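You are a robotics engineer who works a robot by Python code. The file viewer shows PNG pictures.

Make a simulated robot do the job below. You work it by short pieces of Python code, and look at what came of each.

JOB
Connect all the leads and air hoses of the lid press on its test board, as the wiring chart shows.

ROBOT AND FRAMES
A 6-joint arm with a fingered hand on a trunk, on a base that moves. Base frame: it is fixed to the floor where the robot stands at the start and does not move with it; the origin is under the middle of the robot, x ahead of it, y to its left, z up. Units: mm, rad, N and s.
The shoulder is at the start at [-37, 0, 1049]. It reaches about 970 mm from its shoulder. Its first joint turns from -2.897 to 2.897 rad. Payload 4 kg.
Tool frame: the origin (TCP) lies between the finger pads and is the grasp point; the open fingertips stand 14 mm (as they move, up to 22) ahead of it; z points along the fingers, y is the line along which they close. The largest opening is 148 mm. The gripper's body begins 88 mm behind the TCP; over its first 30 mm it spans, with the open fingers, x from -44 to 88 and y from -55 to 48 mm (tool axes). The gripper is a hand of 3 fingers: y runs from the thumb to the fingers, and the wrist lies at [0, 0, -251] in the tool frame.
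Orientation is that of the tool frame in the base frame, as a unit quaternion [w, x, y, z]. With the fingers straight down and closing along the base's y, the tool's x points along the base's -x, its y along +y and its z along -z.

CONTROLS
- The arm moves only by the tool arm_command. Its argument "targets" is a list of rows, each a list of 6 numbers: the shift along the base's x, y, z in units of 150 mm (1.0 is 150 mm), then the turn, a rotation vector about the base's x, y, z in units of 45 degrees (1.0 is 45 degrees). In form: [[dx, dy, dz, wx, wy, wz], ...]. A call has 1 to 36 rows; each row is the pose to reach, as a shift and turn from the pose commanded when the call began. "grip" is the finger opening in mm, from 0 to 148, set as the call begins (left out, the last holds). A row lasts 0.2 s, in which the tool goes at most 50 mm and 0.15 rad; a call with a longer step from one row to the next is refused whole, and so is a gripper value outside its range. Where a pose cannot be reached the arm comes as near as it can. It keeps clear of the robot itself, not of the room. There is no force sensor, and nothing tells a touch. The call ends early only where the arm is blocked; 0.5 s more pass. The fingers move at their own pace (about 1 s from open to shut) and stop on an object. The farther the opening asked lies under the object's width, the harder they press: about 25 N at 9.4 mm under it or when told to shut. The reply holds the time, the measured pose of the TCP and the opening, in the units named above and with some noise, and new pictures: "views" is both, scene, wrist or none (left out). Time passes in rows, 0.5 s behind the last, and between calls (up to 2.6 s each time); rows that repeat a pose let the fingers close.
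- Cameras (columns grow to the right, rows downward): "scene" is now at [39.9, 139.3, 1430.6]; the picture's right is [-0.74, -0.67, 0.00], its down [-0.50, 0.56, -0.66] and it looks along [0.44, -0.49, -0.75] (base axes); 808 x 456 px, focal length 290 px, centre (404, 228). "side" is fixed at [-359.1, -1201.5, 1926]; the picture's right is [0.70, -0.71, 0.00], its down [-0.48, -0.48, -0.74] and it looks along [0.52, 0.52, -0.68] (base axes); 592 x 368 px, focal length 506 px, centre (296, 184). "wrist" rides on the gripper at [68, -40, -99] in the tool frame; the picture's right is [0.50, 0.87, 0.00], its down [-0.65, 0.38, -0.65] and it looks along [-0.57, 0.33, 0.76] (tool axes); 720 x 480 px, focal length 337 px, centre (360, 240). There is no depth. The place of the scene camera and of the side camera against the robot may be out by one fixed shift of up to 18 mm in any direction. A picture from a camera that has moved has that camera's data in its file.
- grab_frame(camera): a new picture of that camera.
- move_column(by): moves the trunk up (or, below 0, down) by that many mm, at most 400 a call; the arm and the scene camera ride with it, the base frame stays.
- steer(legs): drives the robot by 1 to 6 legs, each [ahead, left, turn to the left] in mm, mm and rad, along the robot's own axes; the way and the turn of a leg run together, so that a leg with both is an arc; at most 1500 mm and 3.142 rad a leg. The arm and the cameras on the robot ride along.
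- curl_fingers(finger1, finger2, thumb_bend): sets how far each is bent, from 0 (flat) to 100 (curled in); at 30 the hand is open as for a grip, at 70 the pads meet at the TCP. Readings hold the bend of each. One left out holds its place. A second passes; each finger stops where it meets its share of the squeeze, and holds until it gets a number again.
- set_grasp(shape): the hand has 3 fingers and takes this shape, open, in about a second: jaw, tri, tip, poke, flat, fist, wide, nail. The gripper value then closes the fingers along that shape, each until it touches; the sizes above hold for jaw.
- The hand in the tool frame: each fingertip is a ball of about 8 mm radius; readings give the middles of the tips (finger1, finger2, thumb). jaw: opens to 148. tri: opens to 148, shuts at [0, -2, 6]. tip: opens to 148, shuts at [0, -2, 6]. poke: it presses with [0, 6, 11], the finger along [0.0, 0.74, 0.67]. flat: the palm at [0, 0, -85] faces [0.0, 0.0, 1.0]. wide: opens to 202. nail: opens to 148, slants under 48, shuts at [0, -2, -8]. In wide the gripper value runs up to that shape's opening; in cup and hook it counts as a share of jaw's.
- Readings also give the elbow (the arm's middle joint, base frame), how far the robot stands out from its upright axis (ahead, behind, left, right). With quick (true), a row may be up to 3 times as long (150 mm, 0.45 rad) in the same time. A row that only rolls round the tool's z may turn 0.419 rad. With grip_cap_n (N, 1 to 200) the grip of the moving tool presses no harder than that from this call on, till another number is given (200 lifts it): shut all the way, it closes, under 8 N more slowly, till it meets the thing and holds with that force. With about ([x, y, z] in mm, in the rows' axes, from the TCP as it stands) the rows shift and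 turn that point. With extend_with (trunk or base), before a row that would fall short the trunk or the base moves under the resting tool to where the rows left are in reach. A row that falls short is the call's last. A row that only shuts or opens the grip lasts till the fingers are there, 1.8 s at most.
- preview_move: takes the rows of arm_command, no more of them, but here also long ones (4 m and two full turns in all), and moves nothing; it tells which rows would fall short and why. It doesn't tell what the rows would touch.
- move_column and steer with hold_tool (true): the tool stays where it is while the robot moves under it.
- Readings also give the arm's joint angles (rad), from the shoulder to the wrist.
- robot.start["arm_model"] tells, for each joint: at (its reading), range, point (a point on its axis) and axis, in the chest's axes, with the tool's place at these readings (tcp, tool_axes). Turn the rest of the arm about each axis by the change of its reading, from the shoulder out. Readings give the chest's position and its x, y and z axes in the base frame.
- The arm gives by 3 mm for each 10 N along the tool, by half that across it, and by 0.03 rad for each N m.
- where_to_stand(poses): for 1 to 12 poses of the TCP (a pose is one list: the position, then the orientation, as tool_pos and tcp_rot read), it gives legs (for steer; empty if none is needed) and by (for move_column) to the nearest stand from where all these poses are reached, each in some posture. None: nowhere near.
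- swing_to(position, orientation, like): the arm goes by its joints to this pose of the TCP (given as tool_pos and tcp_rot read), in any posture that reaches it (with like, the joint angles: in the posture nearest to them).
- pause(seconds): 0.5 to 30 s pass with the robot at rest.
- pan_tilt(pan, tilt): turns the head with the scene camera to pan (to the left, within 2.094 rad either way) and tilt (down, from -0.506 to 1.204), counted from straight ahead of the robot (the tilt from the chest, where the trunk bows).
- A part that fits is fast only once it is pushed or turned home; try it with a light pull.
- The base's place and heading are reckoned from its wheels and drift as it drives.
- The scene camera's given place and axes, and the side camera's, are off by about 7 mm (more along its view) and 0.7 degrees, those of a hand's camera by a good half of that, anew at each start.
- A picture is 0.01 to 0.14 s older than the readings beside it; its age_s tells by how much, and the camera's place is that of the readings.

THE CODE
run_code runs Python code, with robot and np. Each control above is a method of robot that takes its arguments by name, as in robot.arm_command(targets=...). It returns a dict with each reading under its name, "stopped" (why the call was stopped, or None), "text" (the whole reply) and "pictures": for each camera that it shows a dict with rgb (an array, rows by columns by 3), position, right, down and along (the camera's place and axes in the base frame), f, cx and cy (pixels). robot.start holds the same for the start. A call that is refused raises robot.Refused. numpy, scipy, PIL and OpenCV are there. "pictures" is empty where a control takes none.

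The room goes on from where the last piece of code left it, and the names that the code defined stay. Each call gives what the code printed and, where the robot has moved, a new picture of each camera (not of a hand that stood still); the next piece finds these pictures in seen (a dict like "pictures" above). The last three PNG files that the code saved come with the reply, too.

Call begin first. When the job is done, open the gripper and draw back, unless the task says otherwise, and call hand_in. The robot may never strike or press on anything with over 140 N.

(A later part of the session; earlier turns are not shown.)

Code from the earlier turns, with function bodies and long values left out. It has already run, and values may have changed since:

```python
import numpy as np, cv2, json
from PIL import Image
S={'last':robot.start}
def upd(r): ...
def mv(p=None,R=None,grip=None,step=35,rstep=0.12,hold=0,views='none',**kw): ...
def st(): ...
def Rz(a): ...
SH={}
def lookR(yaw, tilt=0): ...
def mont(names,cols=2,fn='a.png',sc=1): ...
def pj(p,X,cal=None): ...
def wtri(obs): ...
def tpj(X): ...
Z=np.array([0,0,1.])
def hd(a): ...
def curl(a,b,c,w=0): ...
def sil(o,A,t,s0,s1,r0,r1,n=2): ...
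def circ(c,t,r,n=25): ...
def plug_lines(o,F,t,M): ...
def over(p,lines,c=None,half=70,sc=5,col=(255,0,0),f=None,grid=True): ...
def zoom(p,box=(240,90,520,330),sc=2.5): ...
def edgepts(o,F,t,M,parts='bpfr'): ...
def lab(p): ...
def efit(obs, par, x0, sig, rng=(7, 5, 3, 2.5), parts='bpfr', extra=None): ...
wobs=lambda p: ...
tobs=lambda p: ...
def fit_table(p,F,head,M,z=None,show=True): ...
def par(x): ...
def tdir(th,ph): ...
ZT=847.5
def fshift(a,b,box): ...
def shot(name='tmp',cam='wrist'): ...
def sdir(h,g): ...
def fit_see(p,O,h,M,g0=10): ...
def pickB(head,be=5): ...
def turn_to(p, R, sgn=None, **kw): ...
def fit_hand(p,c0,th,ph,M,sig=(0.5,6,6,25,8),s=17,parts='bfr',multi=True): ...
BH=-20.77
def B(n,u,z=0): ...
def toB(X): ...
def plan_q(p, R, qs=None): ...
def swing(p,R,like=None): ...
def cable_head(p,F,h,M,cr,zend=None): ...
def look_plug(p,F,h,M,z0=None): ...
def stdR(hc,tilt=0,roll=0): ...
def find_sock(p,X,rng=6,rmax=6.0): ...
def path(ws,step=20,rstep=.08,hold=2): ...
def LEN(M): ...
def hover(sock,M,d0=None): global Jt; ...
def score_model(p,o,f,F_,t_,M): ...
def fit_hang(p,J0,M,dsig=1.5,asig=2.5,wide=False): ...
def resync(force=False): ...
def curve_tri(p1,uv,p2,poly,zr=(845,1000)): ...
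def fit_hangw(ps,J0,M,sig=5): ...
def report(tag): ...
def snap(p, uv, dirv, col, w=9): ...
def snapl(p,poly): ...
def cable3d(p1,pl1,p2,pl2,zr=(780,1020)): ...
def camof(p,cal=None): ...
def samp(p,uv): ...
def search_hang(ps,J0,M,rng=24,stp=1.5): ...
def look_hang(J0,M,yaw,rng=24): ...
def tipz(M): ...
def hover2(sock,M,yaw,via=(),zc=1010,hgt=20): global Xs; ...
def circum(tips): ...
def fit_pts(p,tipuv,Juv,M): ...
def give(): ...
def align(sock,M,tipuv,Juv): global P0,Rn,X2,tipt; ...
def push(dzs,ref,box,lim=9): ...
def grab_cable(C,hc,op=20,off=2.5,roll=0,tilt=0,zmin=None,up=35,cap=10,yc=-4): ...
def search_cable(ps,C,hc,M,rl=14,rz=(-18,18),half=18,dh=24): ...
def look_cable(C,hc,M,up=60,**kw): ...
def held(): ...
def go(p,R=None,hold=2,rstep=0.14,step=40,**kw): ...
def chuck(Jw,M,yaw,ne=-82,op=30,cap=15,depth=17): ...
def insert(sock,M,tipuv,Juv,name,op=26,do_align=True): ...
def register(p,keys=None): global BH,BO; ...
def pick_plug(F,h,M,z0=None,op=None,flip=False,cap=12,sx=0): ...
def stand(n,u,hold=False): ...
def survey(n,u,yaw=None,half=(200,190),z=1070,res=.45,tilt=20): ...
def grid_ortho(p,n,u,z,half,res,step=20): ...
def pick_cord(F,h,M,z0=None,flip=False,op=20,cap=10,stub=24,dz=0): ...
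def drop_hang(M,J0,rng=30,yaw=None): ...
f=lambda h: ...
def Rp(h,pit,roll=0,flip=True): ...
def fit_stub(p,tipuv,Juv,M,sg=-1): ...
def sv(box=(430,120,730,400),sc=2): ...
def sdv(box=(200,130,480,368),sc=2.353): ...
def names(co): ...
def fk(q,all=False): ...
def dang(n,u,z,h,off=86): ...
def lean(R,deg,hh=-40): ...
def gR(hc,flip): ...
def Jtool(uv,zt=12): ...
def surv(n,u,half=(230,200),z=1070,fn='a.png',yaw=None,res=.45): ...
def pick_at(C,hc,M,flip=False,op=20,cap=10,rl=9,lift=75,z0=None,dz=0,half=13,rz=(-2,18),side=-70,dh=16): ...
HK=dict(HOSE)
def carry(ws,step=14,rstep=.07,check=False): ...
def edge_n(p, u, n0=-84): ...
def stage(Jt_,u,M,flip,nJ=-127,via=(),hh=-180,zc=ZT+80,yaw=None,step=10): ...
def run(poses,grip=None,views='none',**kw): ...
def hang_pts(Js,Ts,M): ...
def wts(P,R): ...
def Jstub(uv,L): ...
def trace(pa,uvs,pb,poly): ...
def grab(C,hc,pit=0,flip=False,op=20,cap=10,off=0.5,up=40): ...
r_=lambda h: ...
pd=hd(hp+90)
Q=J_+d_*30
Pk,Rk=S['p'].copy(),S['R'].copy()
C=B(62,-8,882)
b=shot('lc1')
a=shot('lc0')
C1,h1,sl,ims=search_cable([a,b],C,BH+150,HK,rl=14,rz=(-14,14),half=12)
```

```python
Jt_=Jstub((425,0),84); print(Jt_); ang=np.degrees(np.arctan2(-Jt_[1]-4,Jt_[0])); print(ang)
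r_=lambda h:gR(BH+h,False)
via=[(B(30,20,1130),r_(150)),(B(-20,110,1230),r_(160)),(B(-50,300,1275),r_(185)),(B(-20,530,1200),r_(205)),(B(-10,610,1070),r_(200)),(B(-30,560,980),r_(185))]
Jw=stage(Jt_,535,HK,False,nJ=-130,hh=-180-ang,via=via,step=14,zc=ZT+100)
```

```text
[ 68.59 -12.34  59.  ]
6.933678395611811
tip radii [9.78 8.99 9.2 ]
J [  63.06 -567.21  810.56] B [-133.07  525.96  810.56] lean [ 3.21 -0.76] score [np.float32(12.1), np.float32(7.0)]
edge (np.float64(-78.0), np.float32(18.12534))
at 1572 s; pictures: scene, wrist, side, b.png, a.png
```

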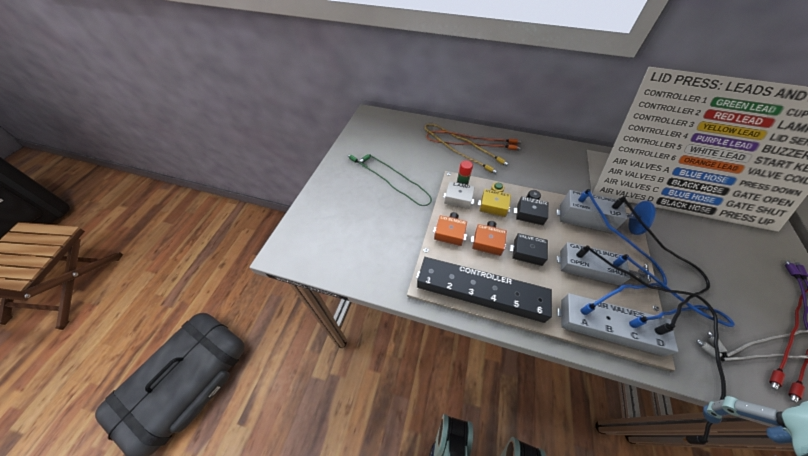

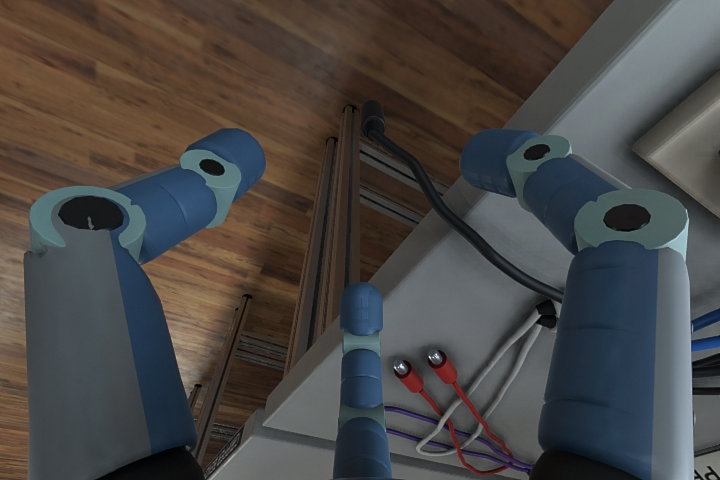

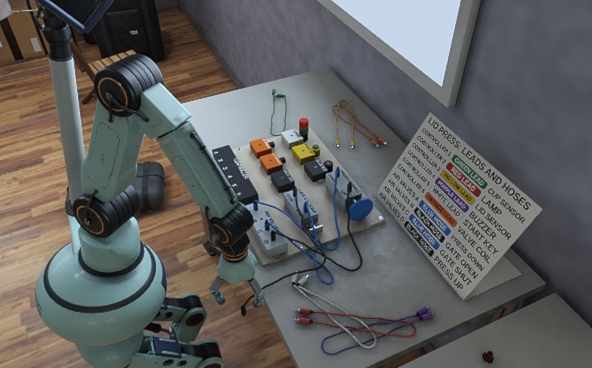

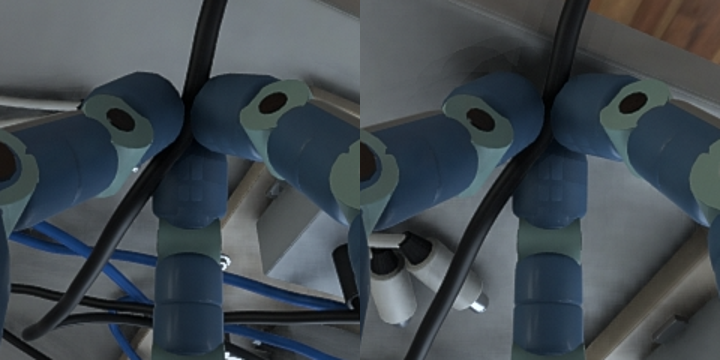

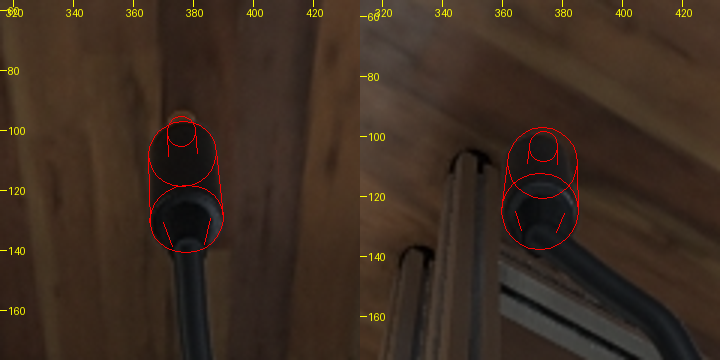

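```python
Jw,ims=hang_pts([(378,139),(372,135)],[(376,98.5),(373,101)],HK); J2,ims2=fit_hangw([SH['oh1'],SH['oh2']],Jw,HK,sig=1.5); mont(ims+ims2,2); print(edge_n(SH['oh2'],526))
```

```text
[-132.24  526.02  810.97] [ 0.2  1.1 -0.6 -0.5  1.5 -2.1 -2.1  1.7]
J [  63.14 -567.35  810.65] B [-132.94  526.06  810.65] lean [ 3.02 -0.38] score [np.float32(11.9), np.float32(7.0)]
(np.float64(-80.5), np.float32(15.025429))
at 1572 s; pictures: a.png
```

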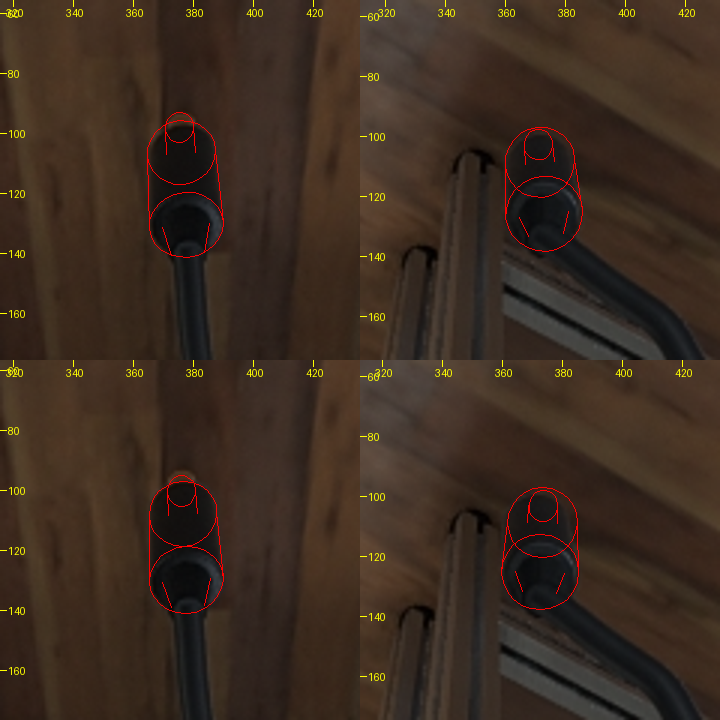

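```python
ims=chuck(Jw,HK,BH-60,ne=-80.5); mont(ims,2,'b.png')
im=hover2('B',HK,BH-120,via=[(B(-60,520,1040),BH-70),(B(10,420,1050),BH-110)],zc=1020); Image.fromarray(im).save('a.png')
```

```text
dist 51.7 need 38.5
[[10.8, 6.7, 5.6], [-11.5, 6.6, 4.7], [-0.8, -10.1, 5.3]] 11.3 centre [-0.33  1.97]
t 1588.9 pos [ 255.9 -438.4  954.5] err [0.67 0.25 0.7 ] rerr [0.11 0.01 0.18] g 11.3 q [0.178, -0.012, 0.0, 2.154, 0.042, 0.824, 0.836]
[[10.1, 6.1, 5.5], [-11.5, 6.6, 4.7], [-0.8, -10.1, 5.3]]
socket vs map [ 0.7 -0.5  0. ] 64
at 1589 s; pictures: scene, wrist, side, b.png, a.png
```

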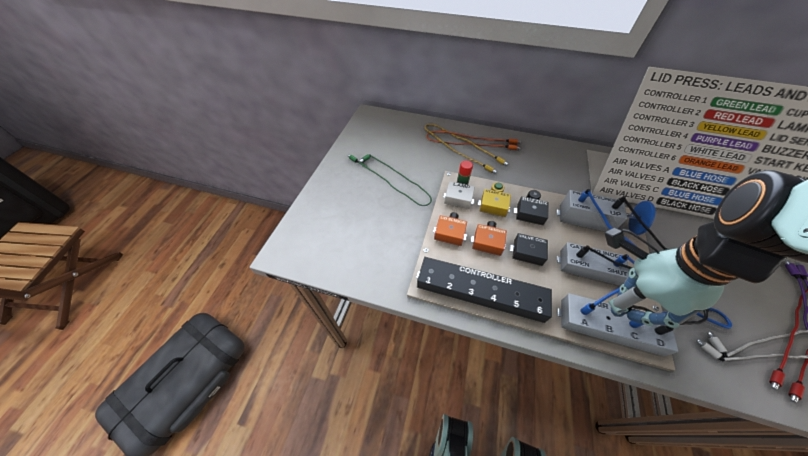

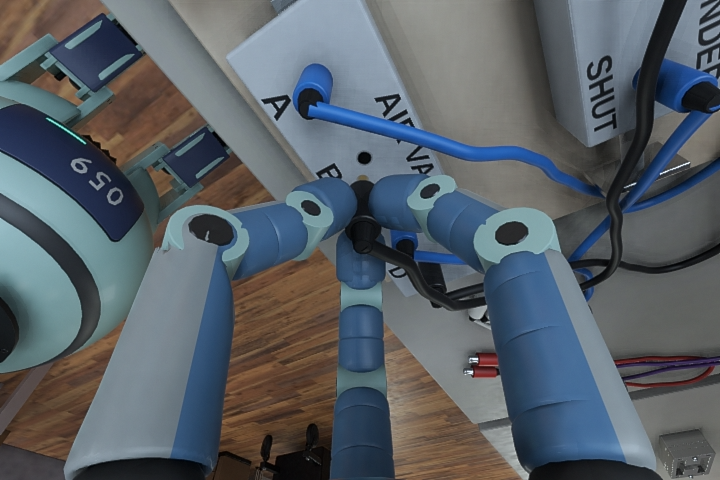

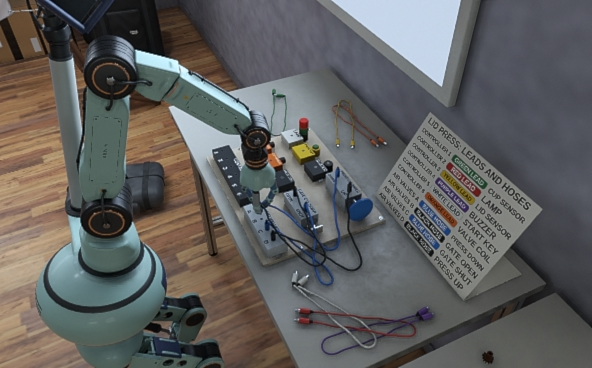

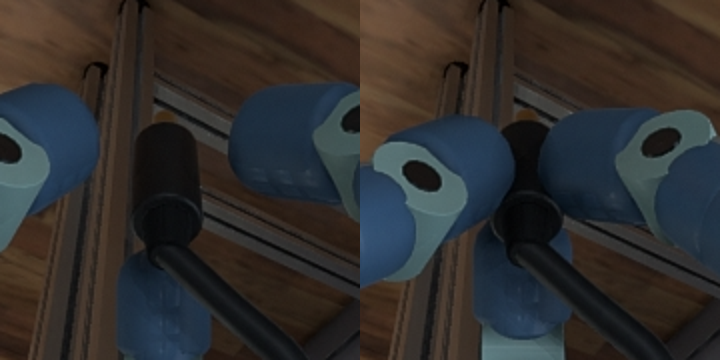

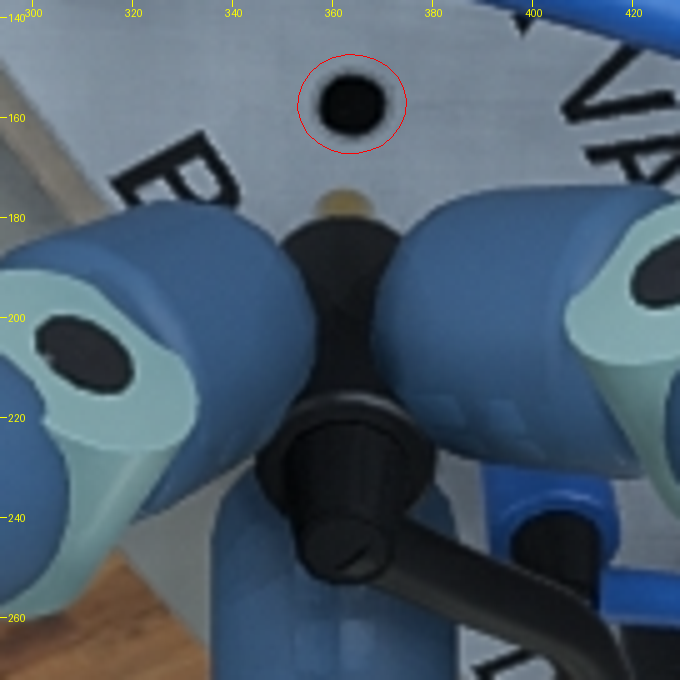

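```python
insert('B',HK,(362.5,180.2),(362.7,246),'black2',op=23)
```

```text
chuck [-1.49  0.51 21.59 -0.18  0.58] c0 [-0.82  1.66] tip [-1.13  0.63 42.59] cost 0.9
again [-0.1  0.5  0. ] 51
-1:-1.4/-0.4 -4:-4.4/-0.4 -7:-7.0/0.0 -10:-10.0/-0.0 -13:-11.1/1.9 -16:-12.1/3.9 -18.5:-16.3/2.2 -21:-17.0/4.0 -23.5:-17.4/6.1 -26:-18.0/8.0 cone [0.7 5.1] centre [-0.3   0.71]
pull: give -1.9 cone [-0.1  1.2]
seated face vs socket [-0.38 -0.31 -2.39]
{'A': 'blue1', 'down': 'blue1', 'C': 'blue2', 'shut': 'blue2', 'up': 'black1', 'D': 'black1', 'open': 'black2', 'B': 'black2'}
at 1609 s; pictures: scene, wrist, side, a.png
```

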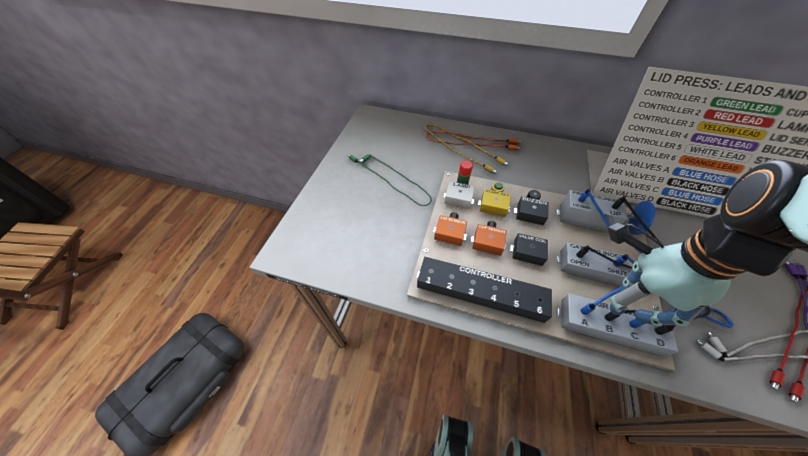

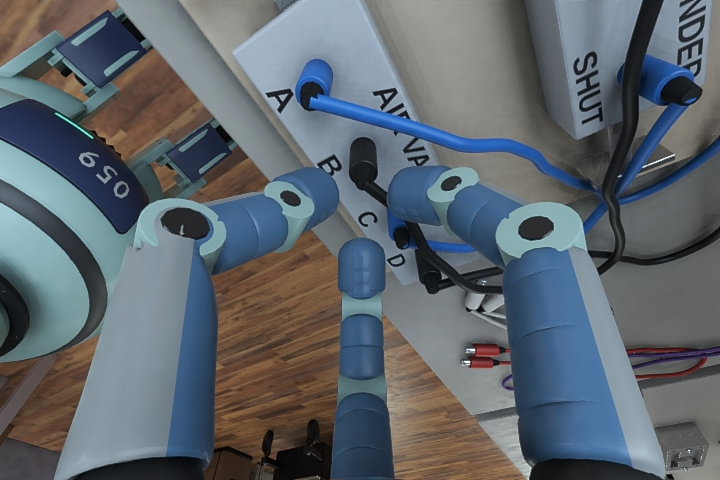

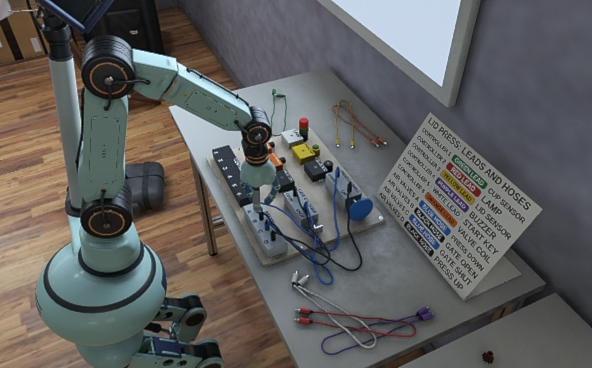

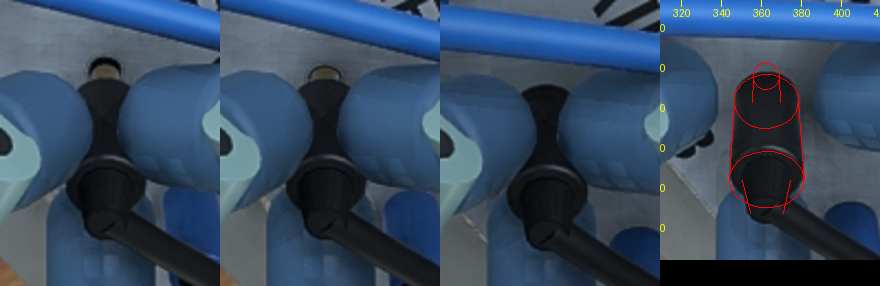

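```python
mv(np.r_[S['p'][:2],1050],step=15)
surv(70,620,half=(190,200),z=1060,res=.4)
X=B(5,632,ZT+7)
go(X+Z*85,lookR(BH-50,0),grip=120,hold=4); resync(); a=shot('m0')
go(X+Z*85,lookR(BH-135,0),hold=4); resync(); b=shot('m1')
mont([over(p_,[np.array([X,X+Z*.1])],half=90,sc=4) for p_ in (a,b)],2,'b.png')
```

```text
t 1616.3 pos [ 191.7 -716.1 1059.5] err [ 0.78  0.93 -0.5 ] rerr [ 0.22 -0.12 -0.3 ] g 147.4 q [0.658, 0.515, 0.0, 1.093, -0.101, 1.667, -1.71]
at 1622 s; pictures: scene, wrist, side, a.png, b.png
```

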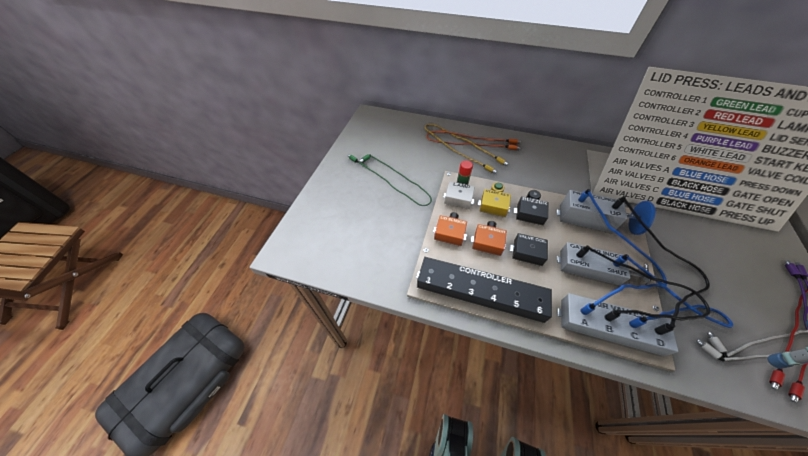

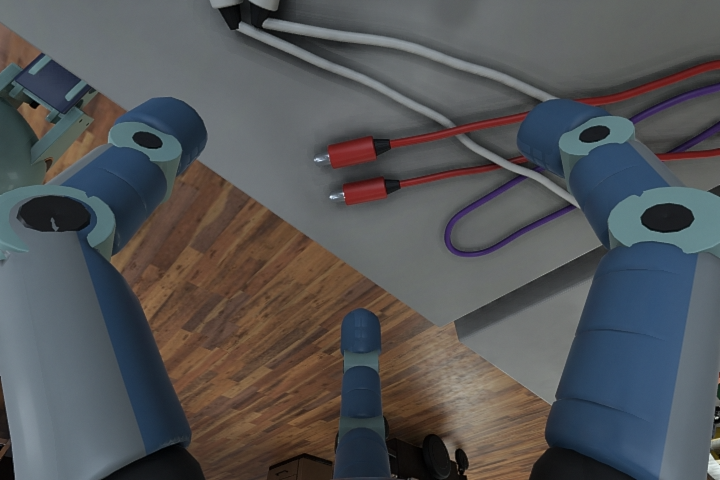

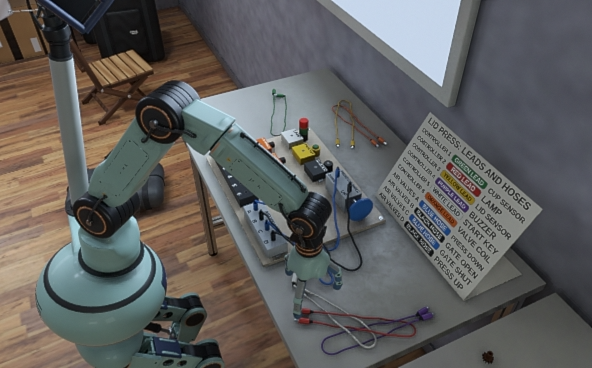

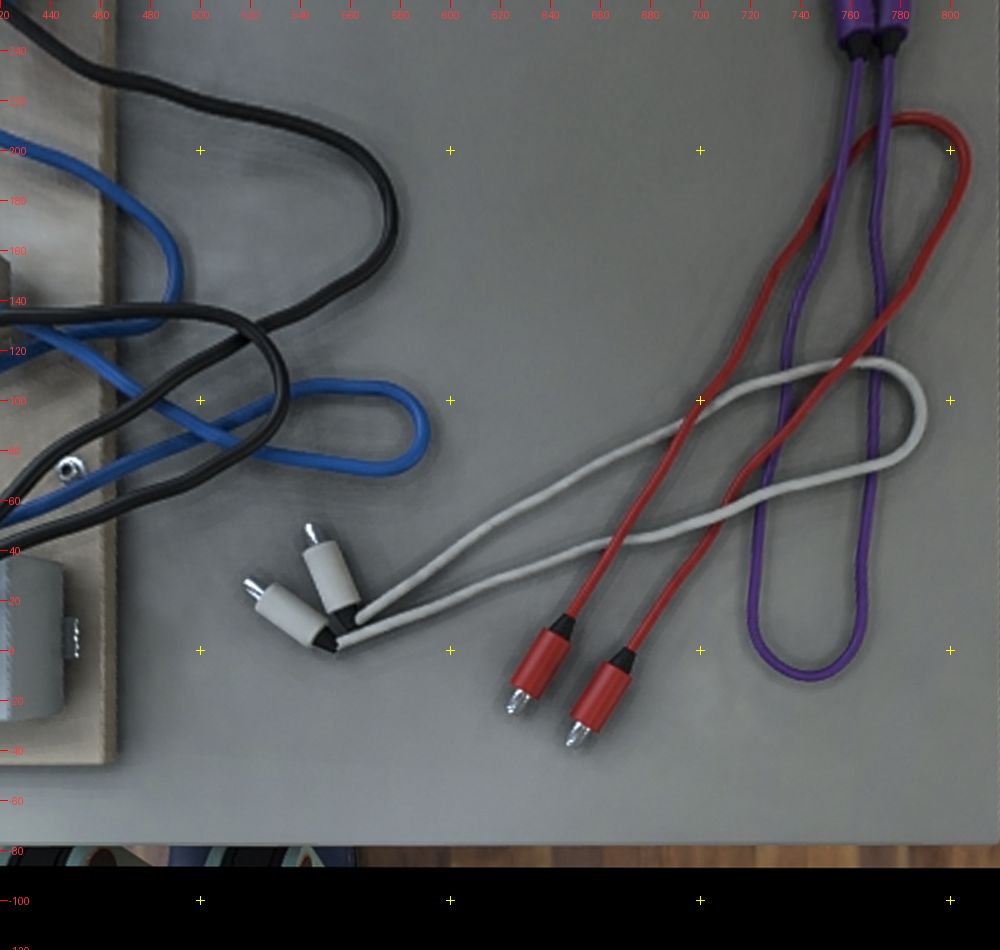

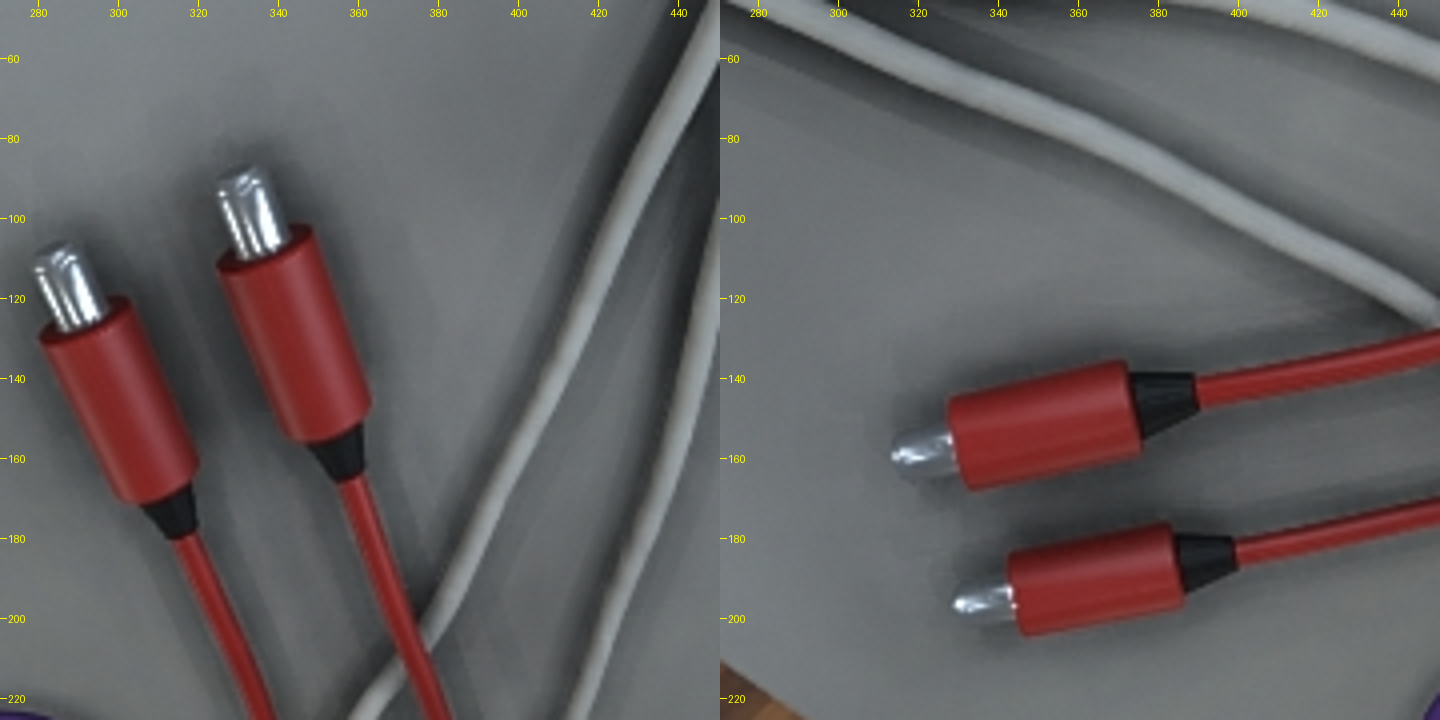

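```python
Fp,_=wtri([(a,336.5,107),(b,331,156.5)]); Tp,_=wtri([(a,330,88),(b,313.5,159.5)]); Rp_,_=wtri([(a,352.5,150),(b,374,147)]); Jp,_=wtri([(a,357,164.5),(b,390,143.5)])
print([toB(v) for v in (Tp,Fp,Rp_,Jp)],np.linalg.norm(Tp-Fp),np.linalg.norm(Fp-Rp_),np.linalg.norm(Jp-Rp_))
d_=Fp-Jp; h0_=np.degrees(np.arctan2(d_[1],d_[0]))
def parL(x): return np.array(x[:3]),hd(x[3]),dict(pr=x[4],pl=x[5],br=x[6],bl=x[7],cr0=4.6,cr1=2.6,cl=9,r=2.0)
xx,e=efit([wobs(a),wobs(b)],parL,[*Fp,h0_,4,9.5,7,26],[2,2,2,5,1,2,1,2],rng=(4,3,2.5)); print(xx,e)
F_,t_,M_=parL(xx); mont([over(p_,plug_lines(camof(p_)[0],F_,t_,M_),half=55,sc=5) for p_ in (a,b)],2)
```

```text
[array([-24.51, 621.81, 856.26]), array([-16.06, 627.72, 855.67]), array([  5.8 , 641.17, 855.92]), array([ 13.65, 646.35, 855.96])] 10.325536059878218 25.671706878627376 9.40209495760617
[ 135.64 -704.5   855.91  128.59    2.87    9.49    6.86   25.16] 0.21133648165497404
at 1622 s; pictures: a.png
```

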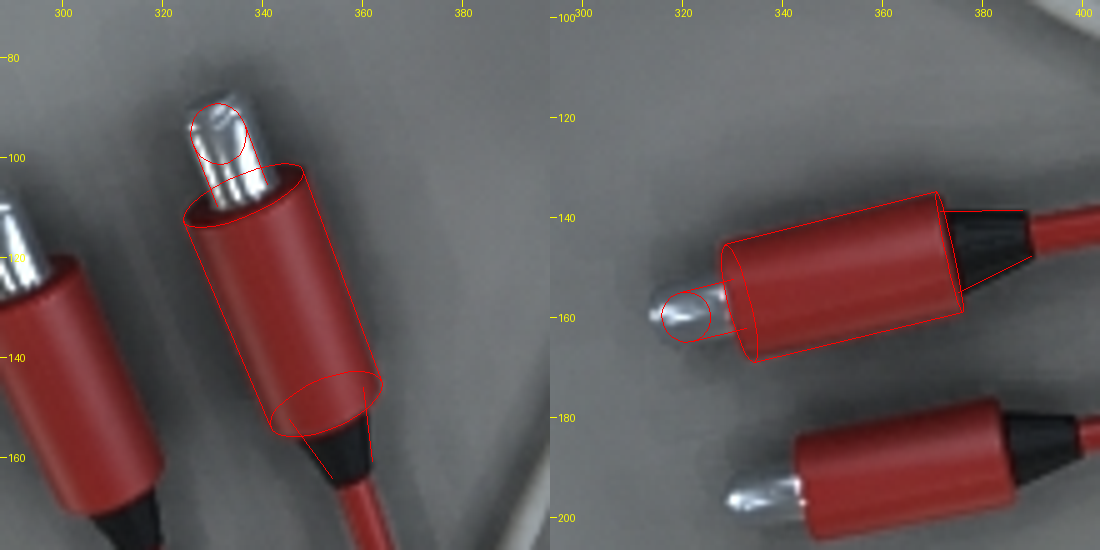

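```python
LEAD=dict(pr=3.6,pl=10.8,br=7.0,bl=26.0,cr0=4.6,cr1=2.6,cl=9.0,r=2.0)
def colr(p,X):
    M=dict(LEAD); M['ab']=samp(p,pj(p,np.array([X])))[0][1:].astype(float); print(M['ab']); return M
LR=colr(b,B(-5,634.5,856)); LW=colr(SH['pr0'],B(13,537,855)); LP=colr(SH['pr0'],B(255,762,855))
hc=pick_at(B(20,595),BH+115,LW,flip=True,op=15,rz=(-1,12),rl=6,z0=ZT+1,dz=-0.8,lift=85); st()
```

```text
[166.71 148.32]
[125.55 124.36]
[149.11 100.51]
cable [ 19.09 595.42 853.5 ] head-BH 115 slope 0 score 60
[[5.1, -0.1, 6.0], [-4.5, 0.1, 6.4], [-0.2, -9.6, 4.6]]
tip radii [5.1 4.5 9.6]
t 1634.5 pos [ 176.8 -685.7  933. ] err [0.57 1.18 0.  ] rerr [ 0.25 -0.07  0.14] g 0.8 q [0.733, 0.346, 0.0, 1.738, 0.154, 0.932, 1.883]
at 1635 s; pictures: scene, wrist, side, b.png
```

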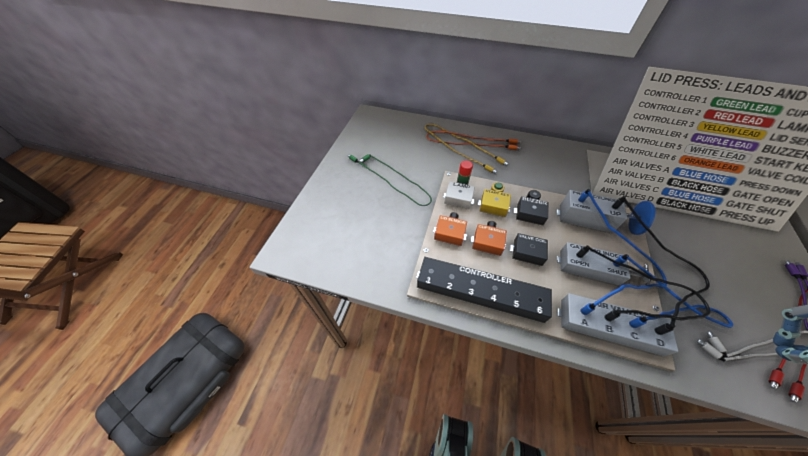

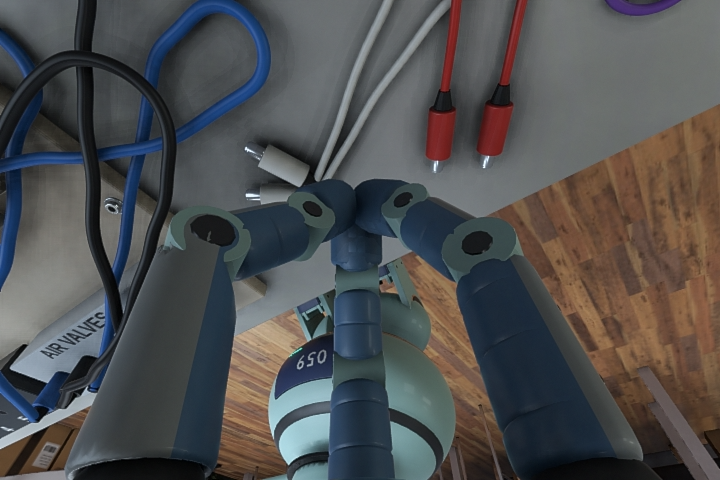

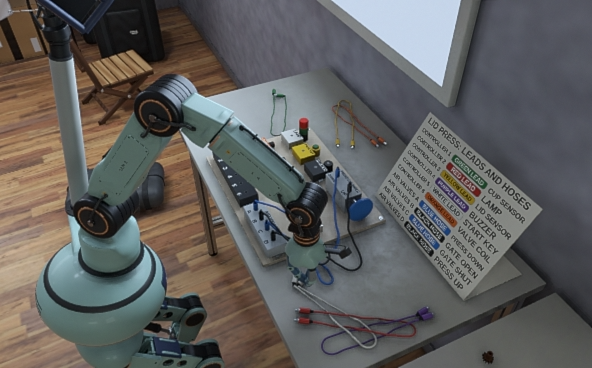

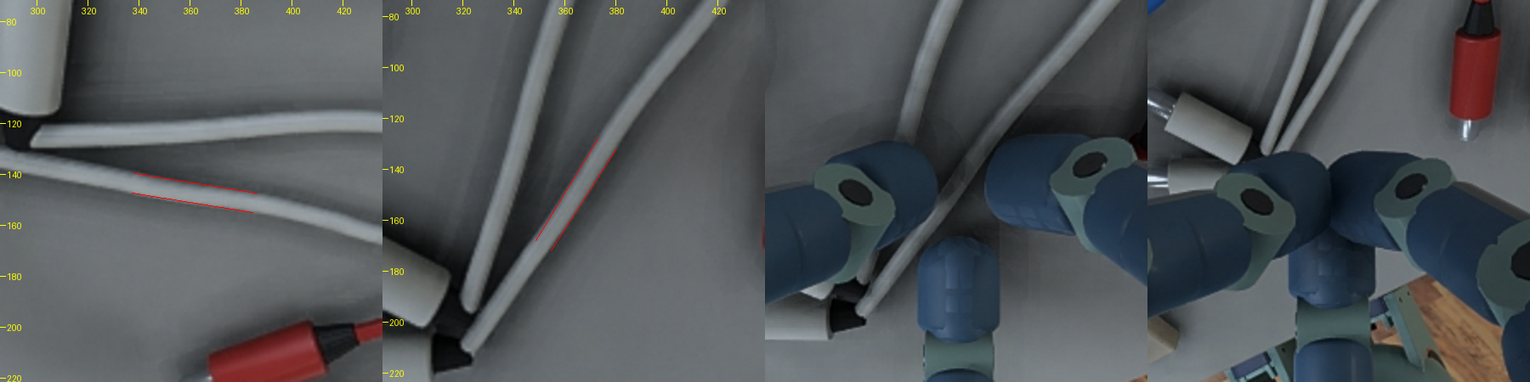

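```python
def rake(ws,yaw=None,z=None,step=5):
    z=ZT+19.3 if z is None else z; R=S['R'] if yaw is None else lookR(yaw,0)
    go(np.r_[ws[0][:2],z+45],R,grip=0,hold=5); mv(np.r_[ws[0][:2],z],step=6,hold=1)
    for w_ in ws[1:]: mv(np.r_[w_[:2],z],step=step)
    mv(hold=1); mv(S['p']+Z*50,step=10)
def top(n,u,half=(110,130),z=985,yaw=None,fn='a.png',res=.27,tilt=15):
    go(B(n-15,u,z),lookR(BH if yaw is None else yaw,tilt),grip=148,hold=4); resync(); p=shot('pr0')
    Image.fromarray(grid_ortho(p,n,u,ZT+5,half,res)).save(fn); return p
rake([B(44,622),B(20,605),B(-15,580),B(-25,570)],z=ZT+20)
top(15,580)
```

```text
at 1652 s; pictures: scene, wrist, side, a.png
```

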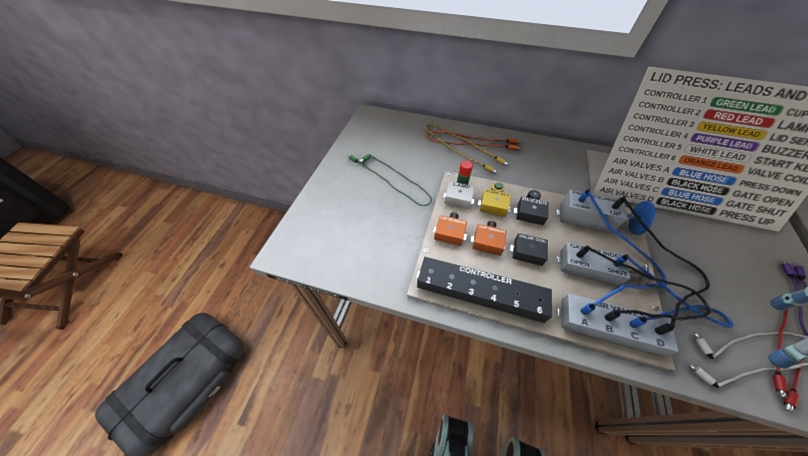

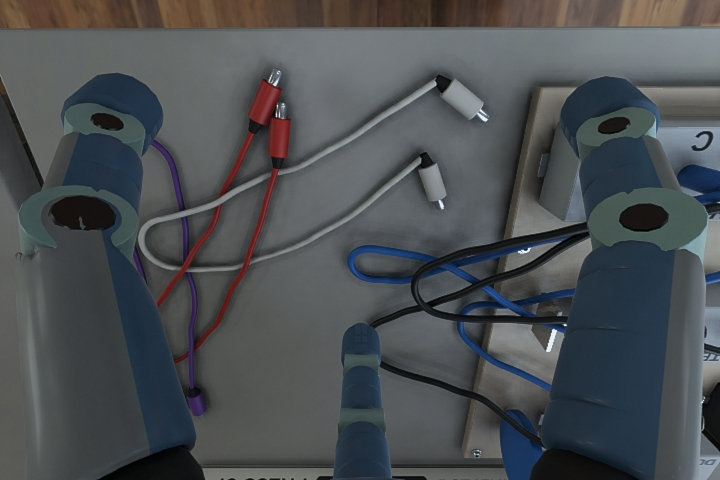

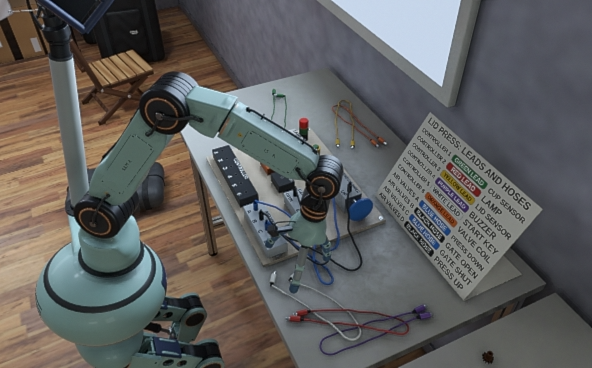

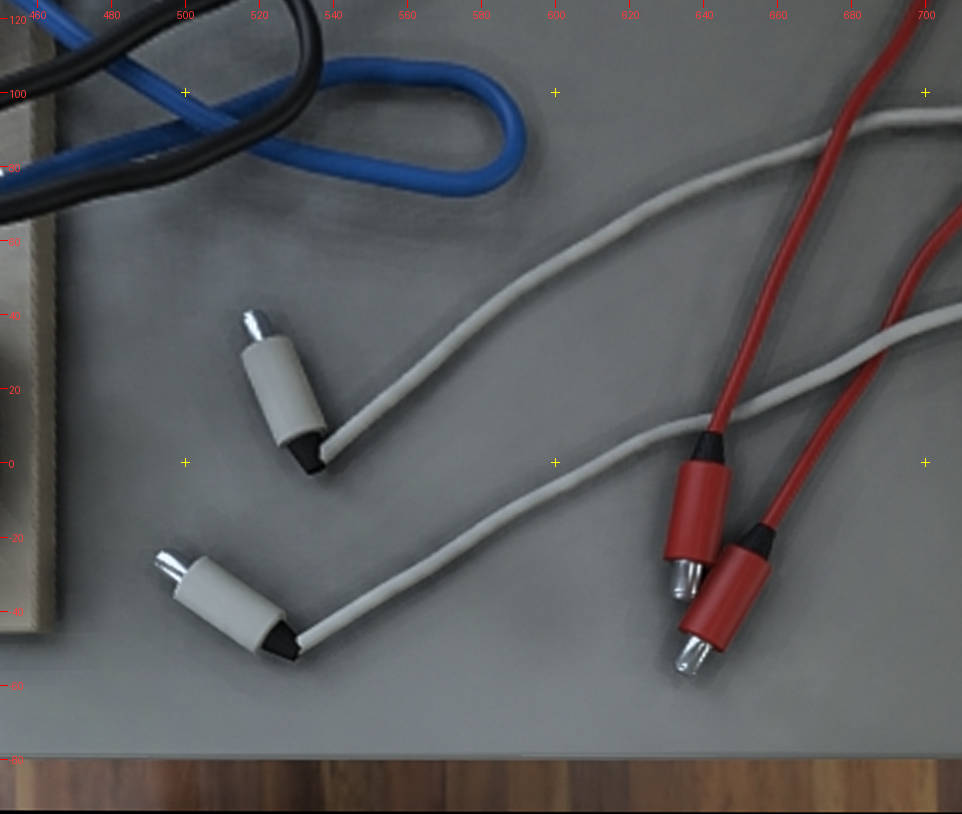

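```python
p=top(70,700,half=(140,130),z=1000,yaw=BH-30)
```

```text
at 1654 s; pictures: scene, wrist, side, a.png
```

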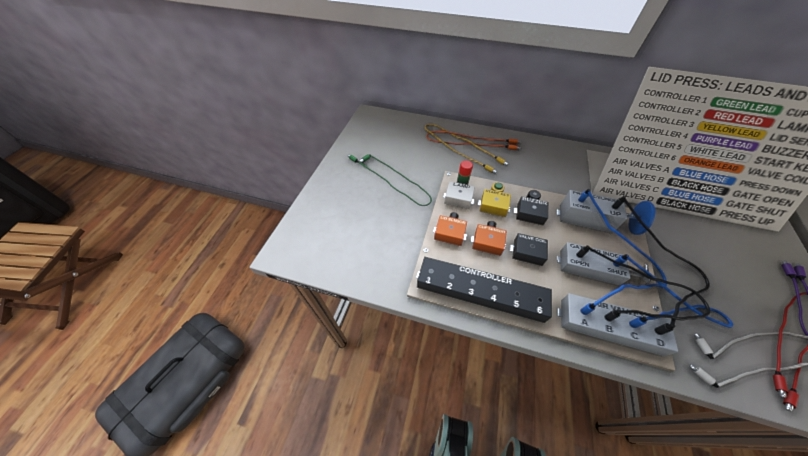

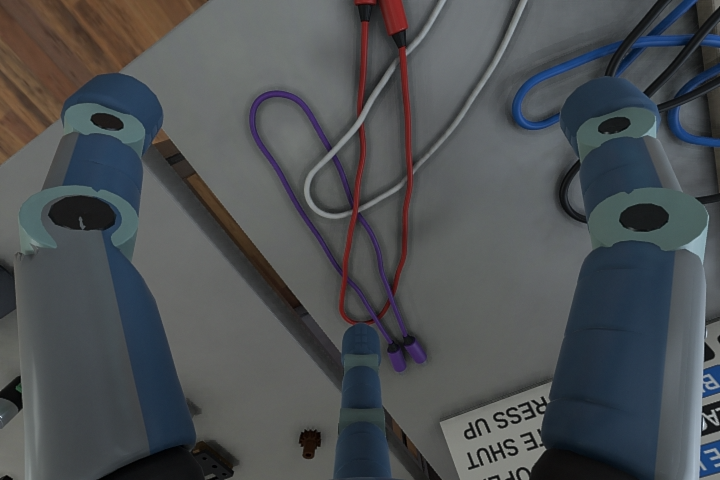

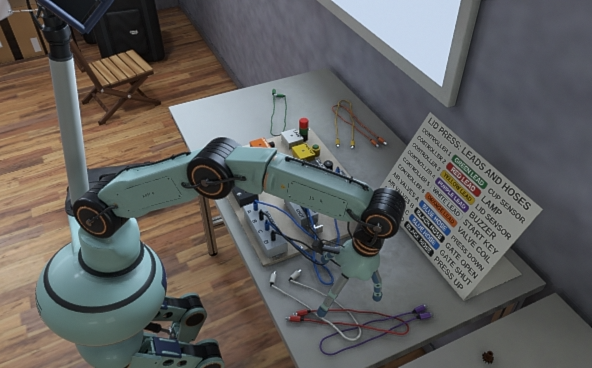

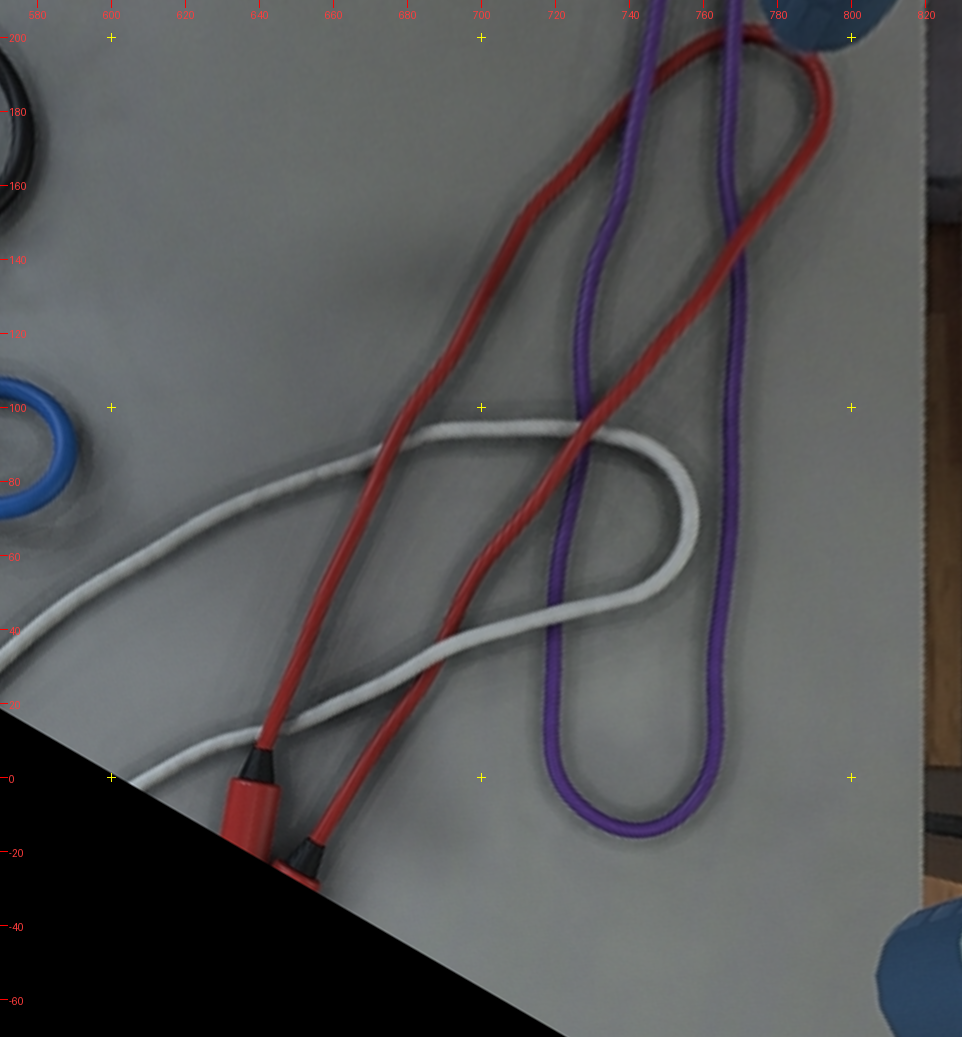

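```python
hc=pick_at(B(113,746,857),BH+140,LR,flip=True,op=15,rz=(-6,8),rl=6,z0=ZT+1,dz=1.5,lift=45); st()
```

```text
cable [114.29 744.47 859.  ] head-BH 140 slope 0 score 60
[[9.2, 4.7, 7.2], [-8.7, 6.1, 8.6], [0.3, -7.9, 7.8]]
tip radii [10.72  6.59  7.8 ]
t 1669.8 pos [ 212.5 -862.5  894.7] err [ 0.34 -0.7  -0.6 ] rerr [0.06 0.1  0.08] g 0.0 q [0.798, 0.881, 0.0, 0.874, 0.134, 1.264, 1.435]
at 1670 s; pictures: scene, wrist, side, b.png
```

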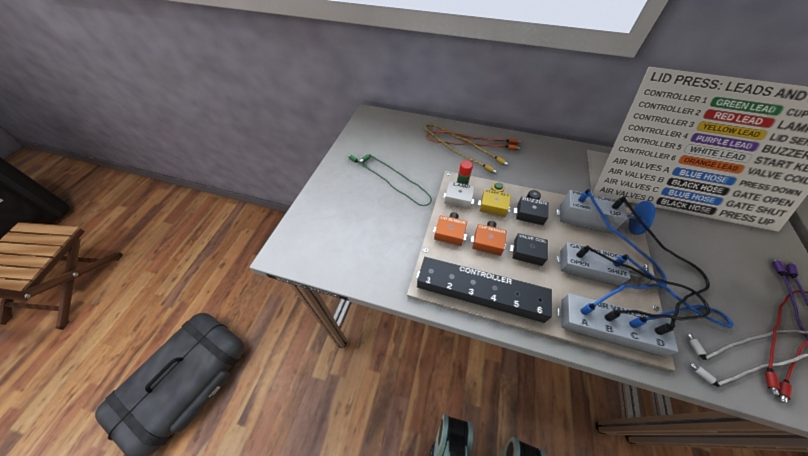

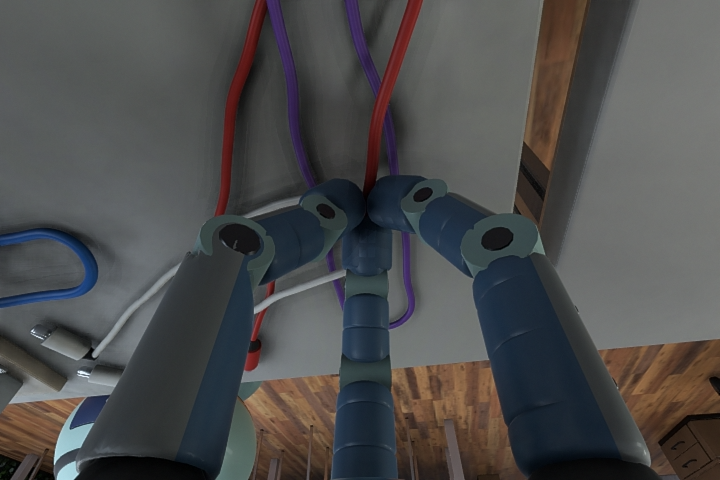

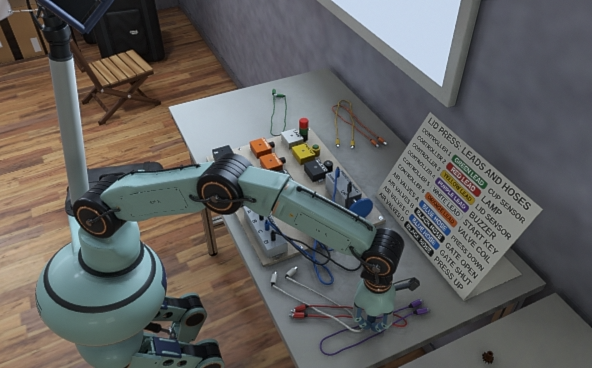

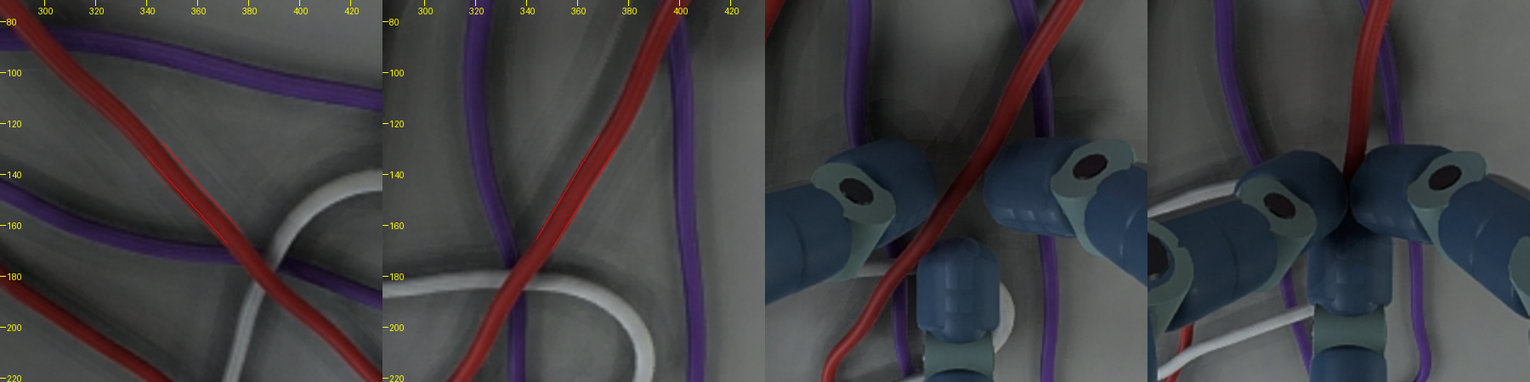

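```python
Rh=lean(gR(BH+140,True),15); ims=[]
for P_ in (B(150,735,ZT+85),B(185,725,ZT+115),B(200,720,ZT+160)):
    carry([(P_,Rh)],step=6); ims.append(sdv((260,250,440,368),3))
mont(ims,3,'a.png')
```

```text
tip radii [10.72  7.53  7.21]
tip radii [9.75 8.7  8.32]
tip radii [ 8.46 10.73  8.32]
at 1677 s; pictures: scene, wrist, side, a.png
```

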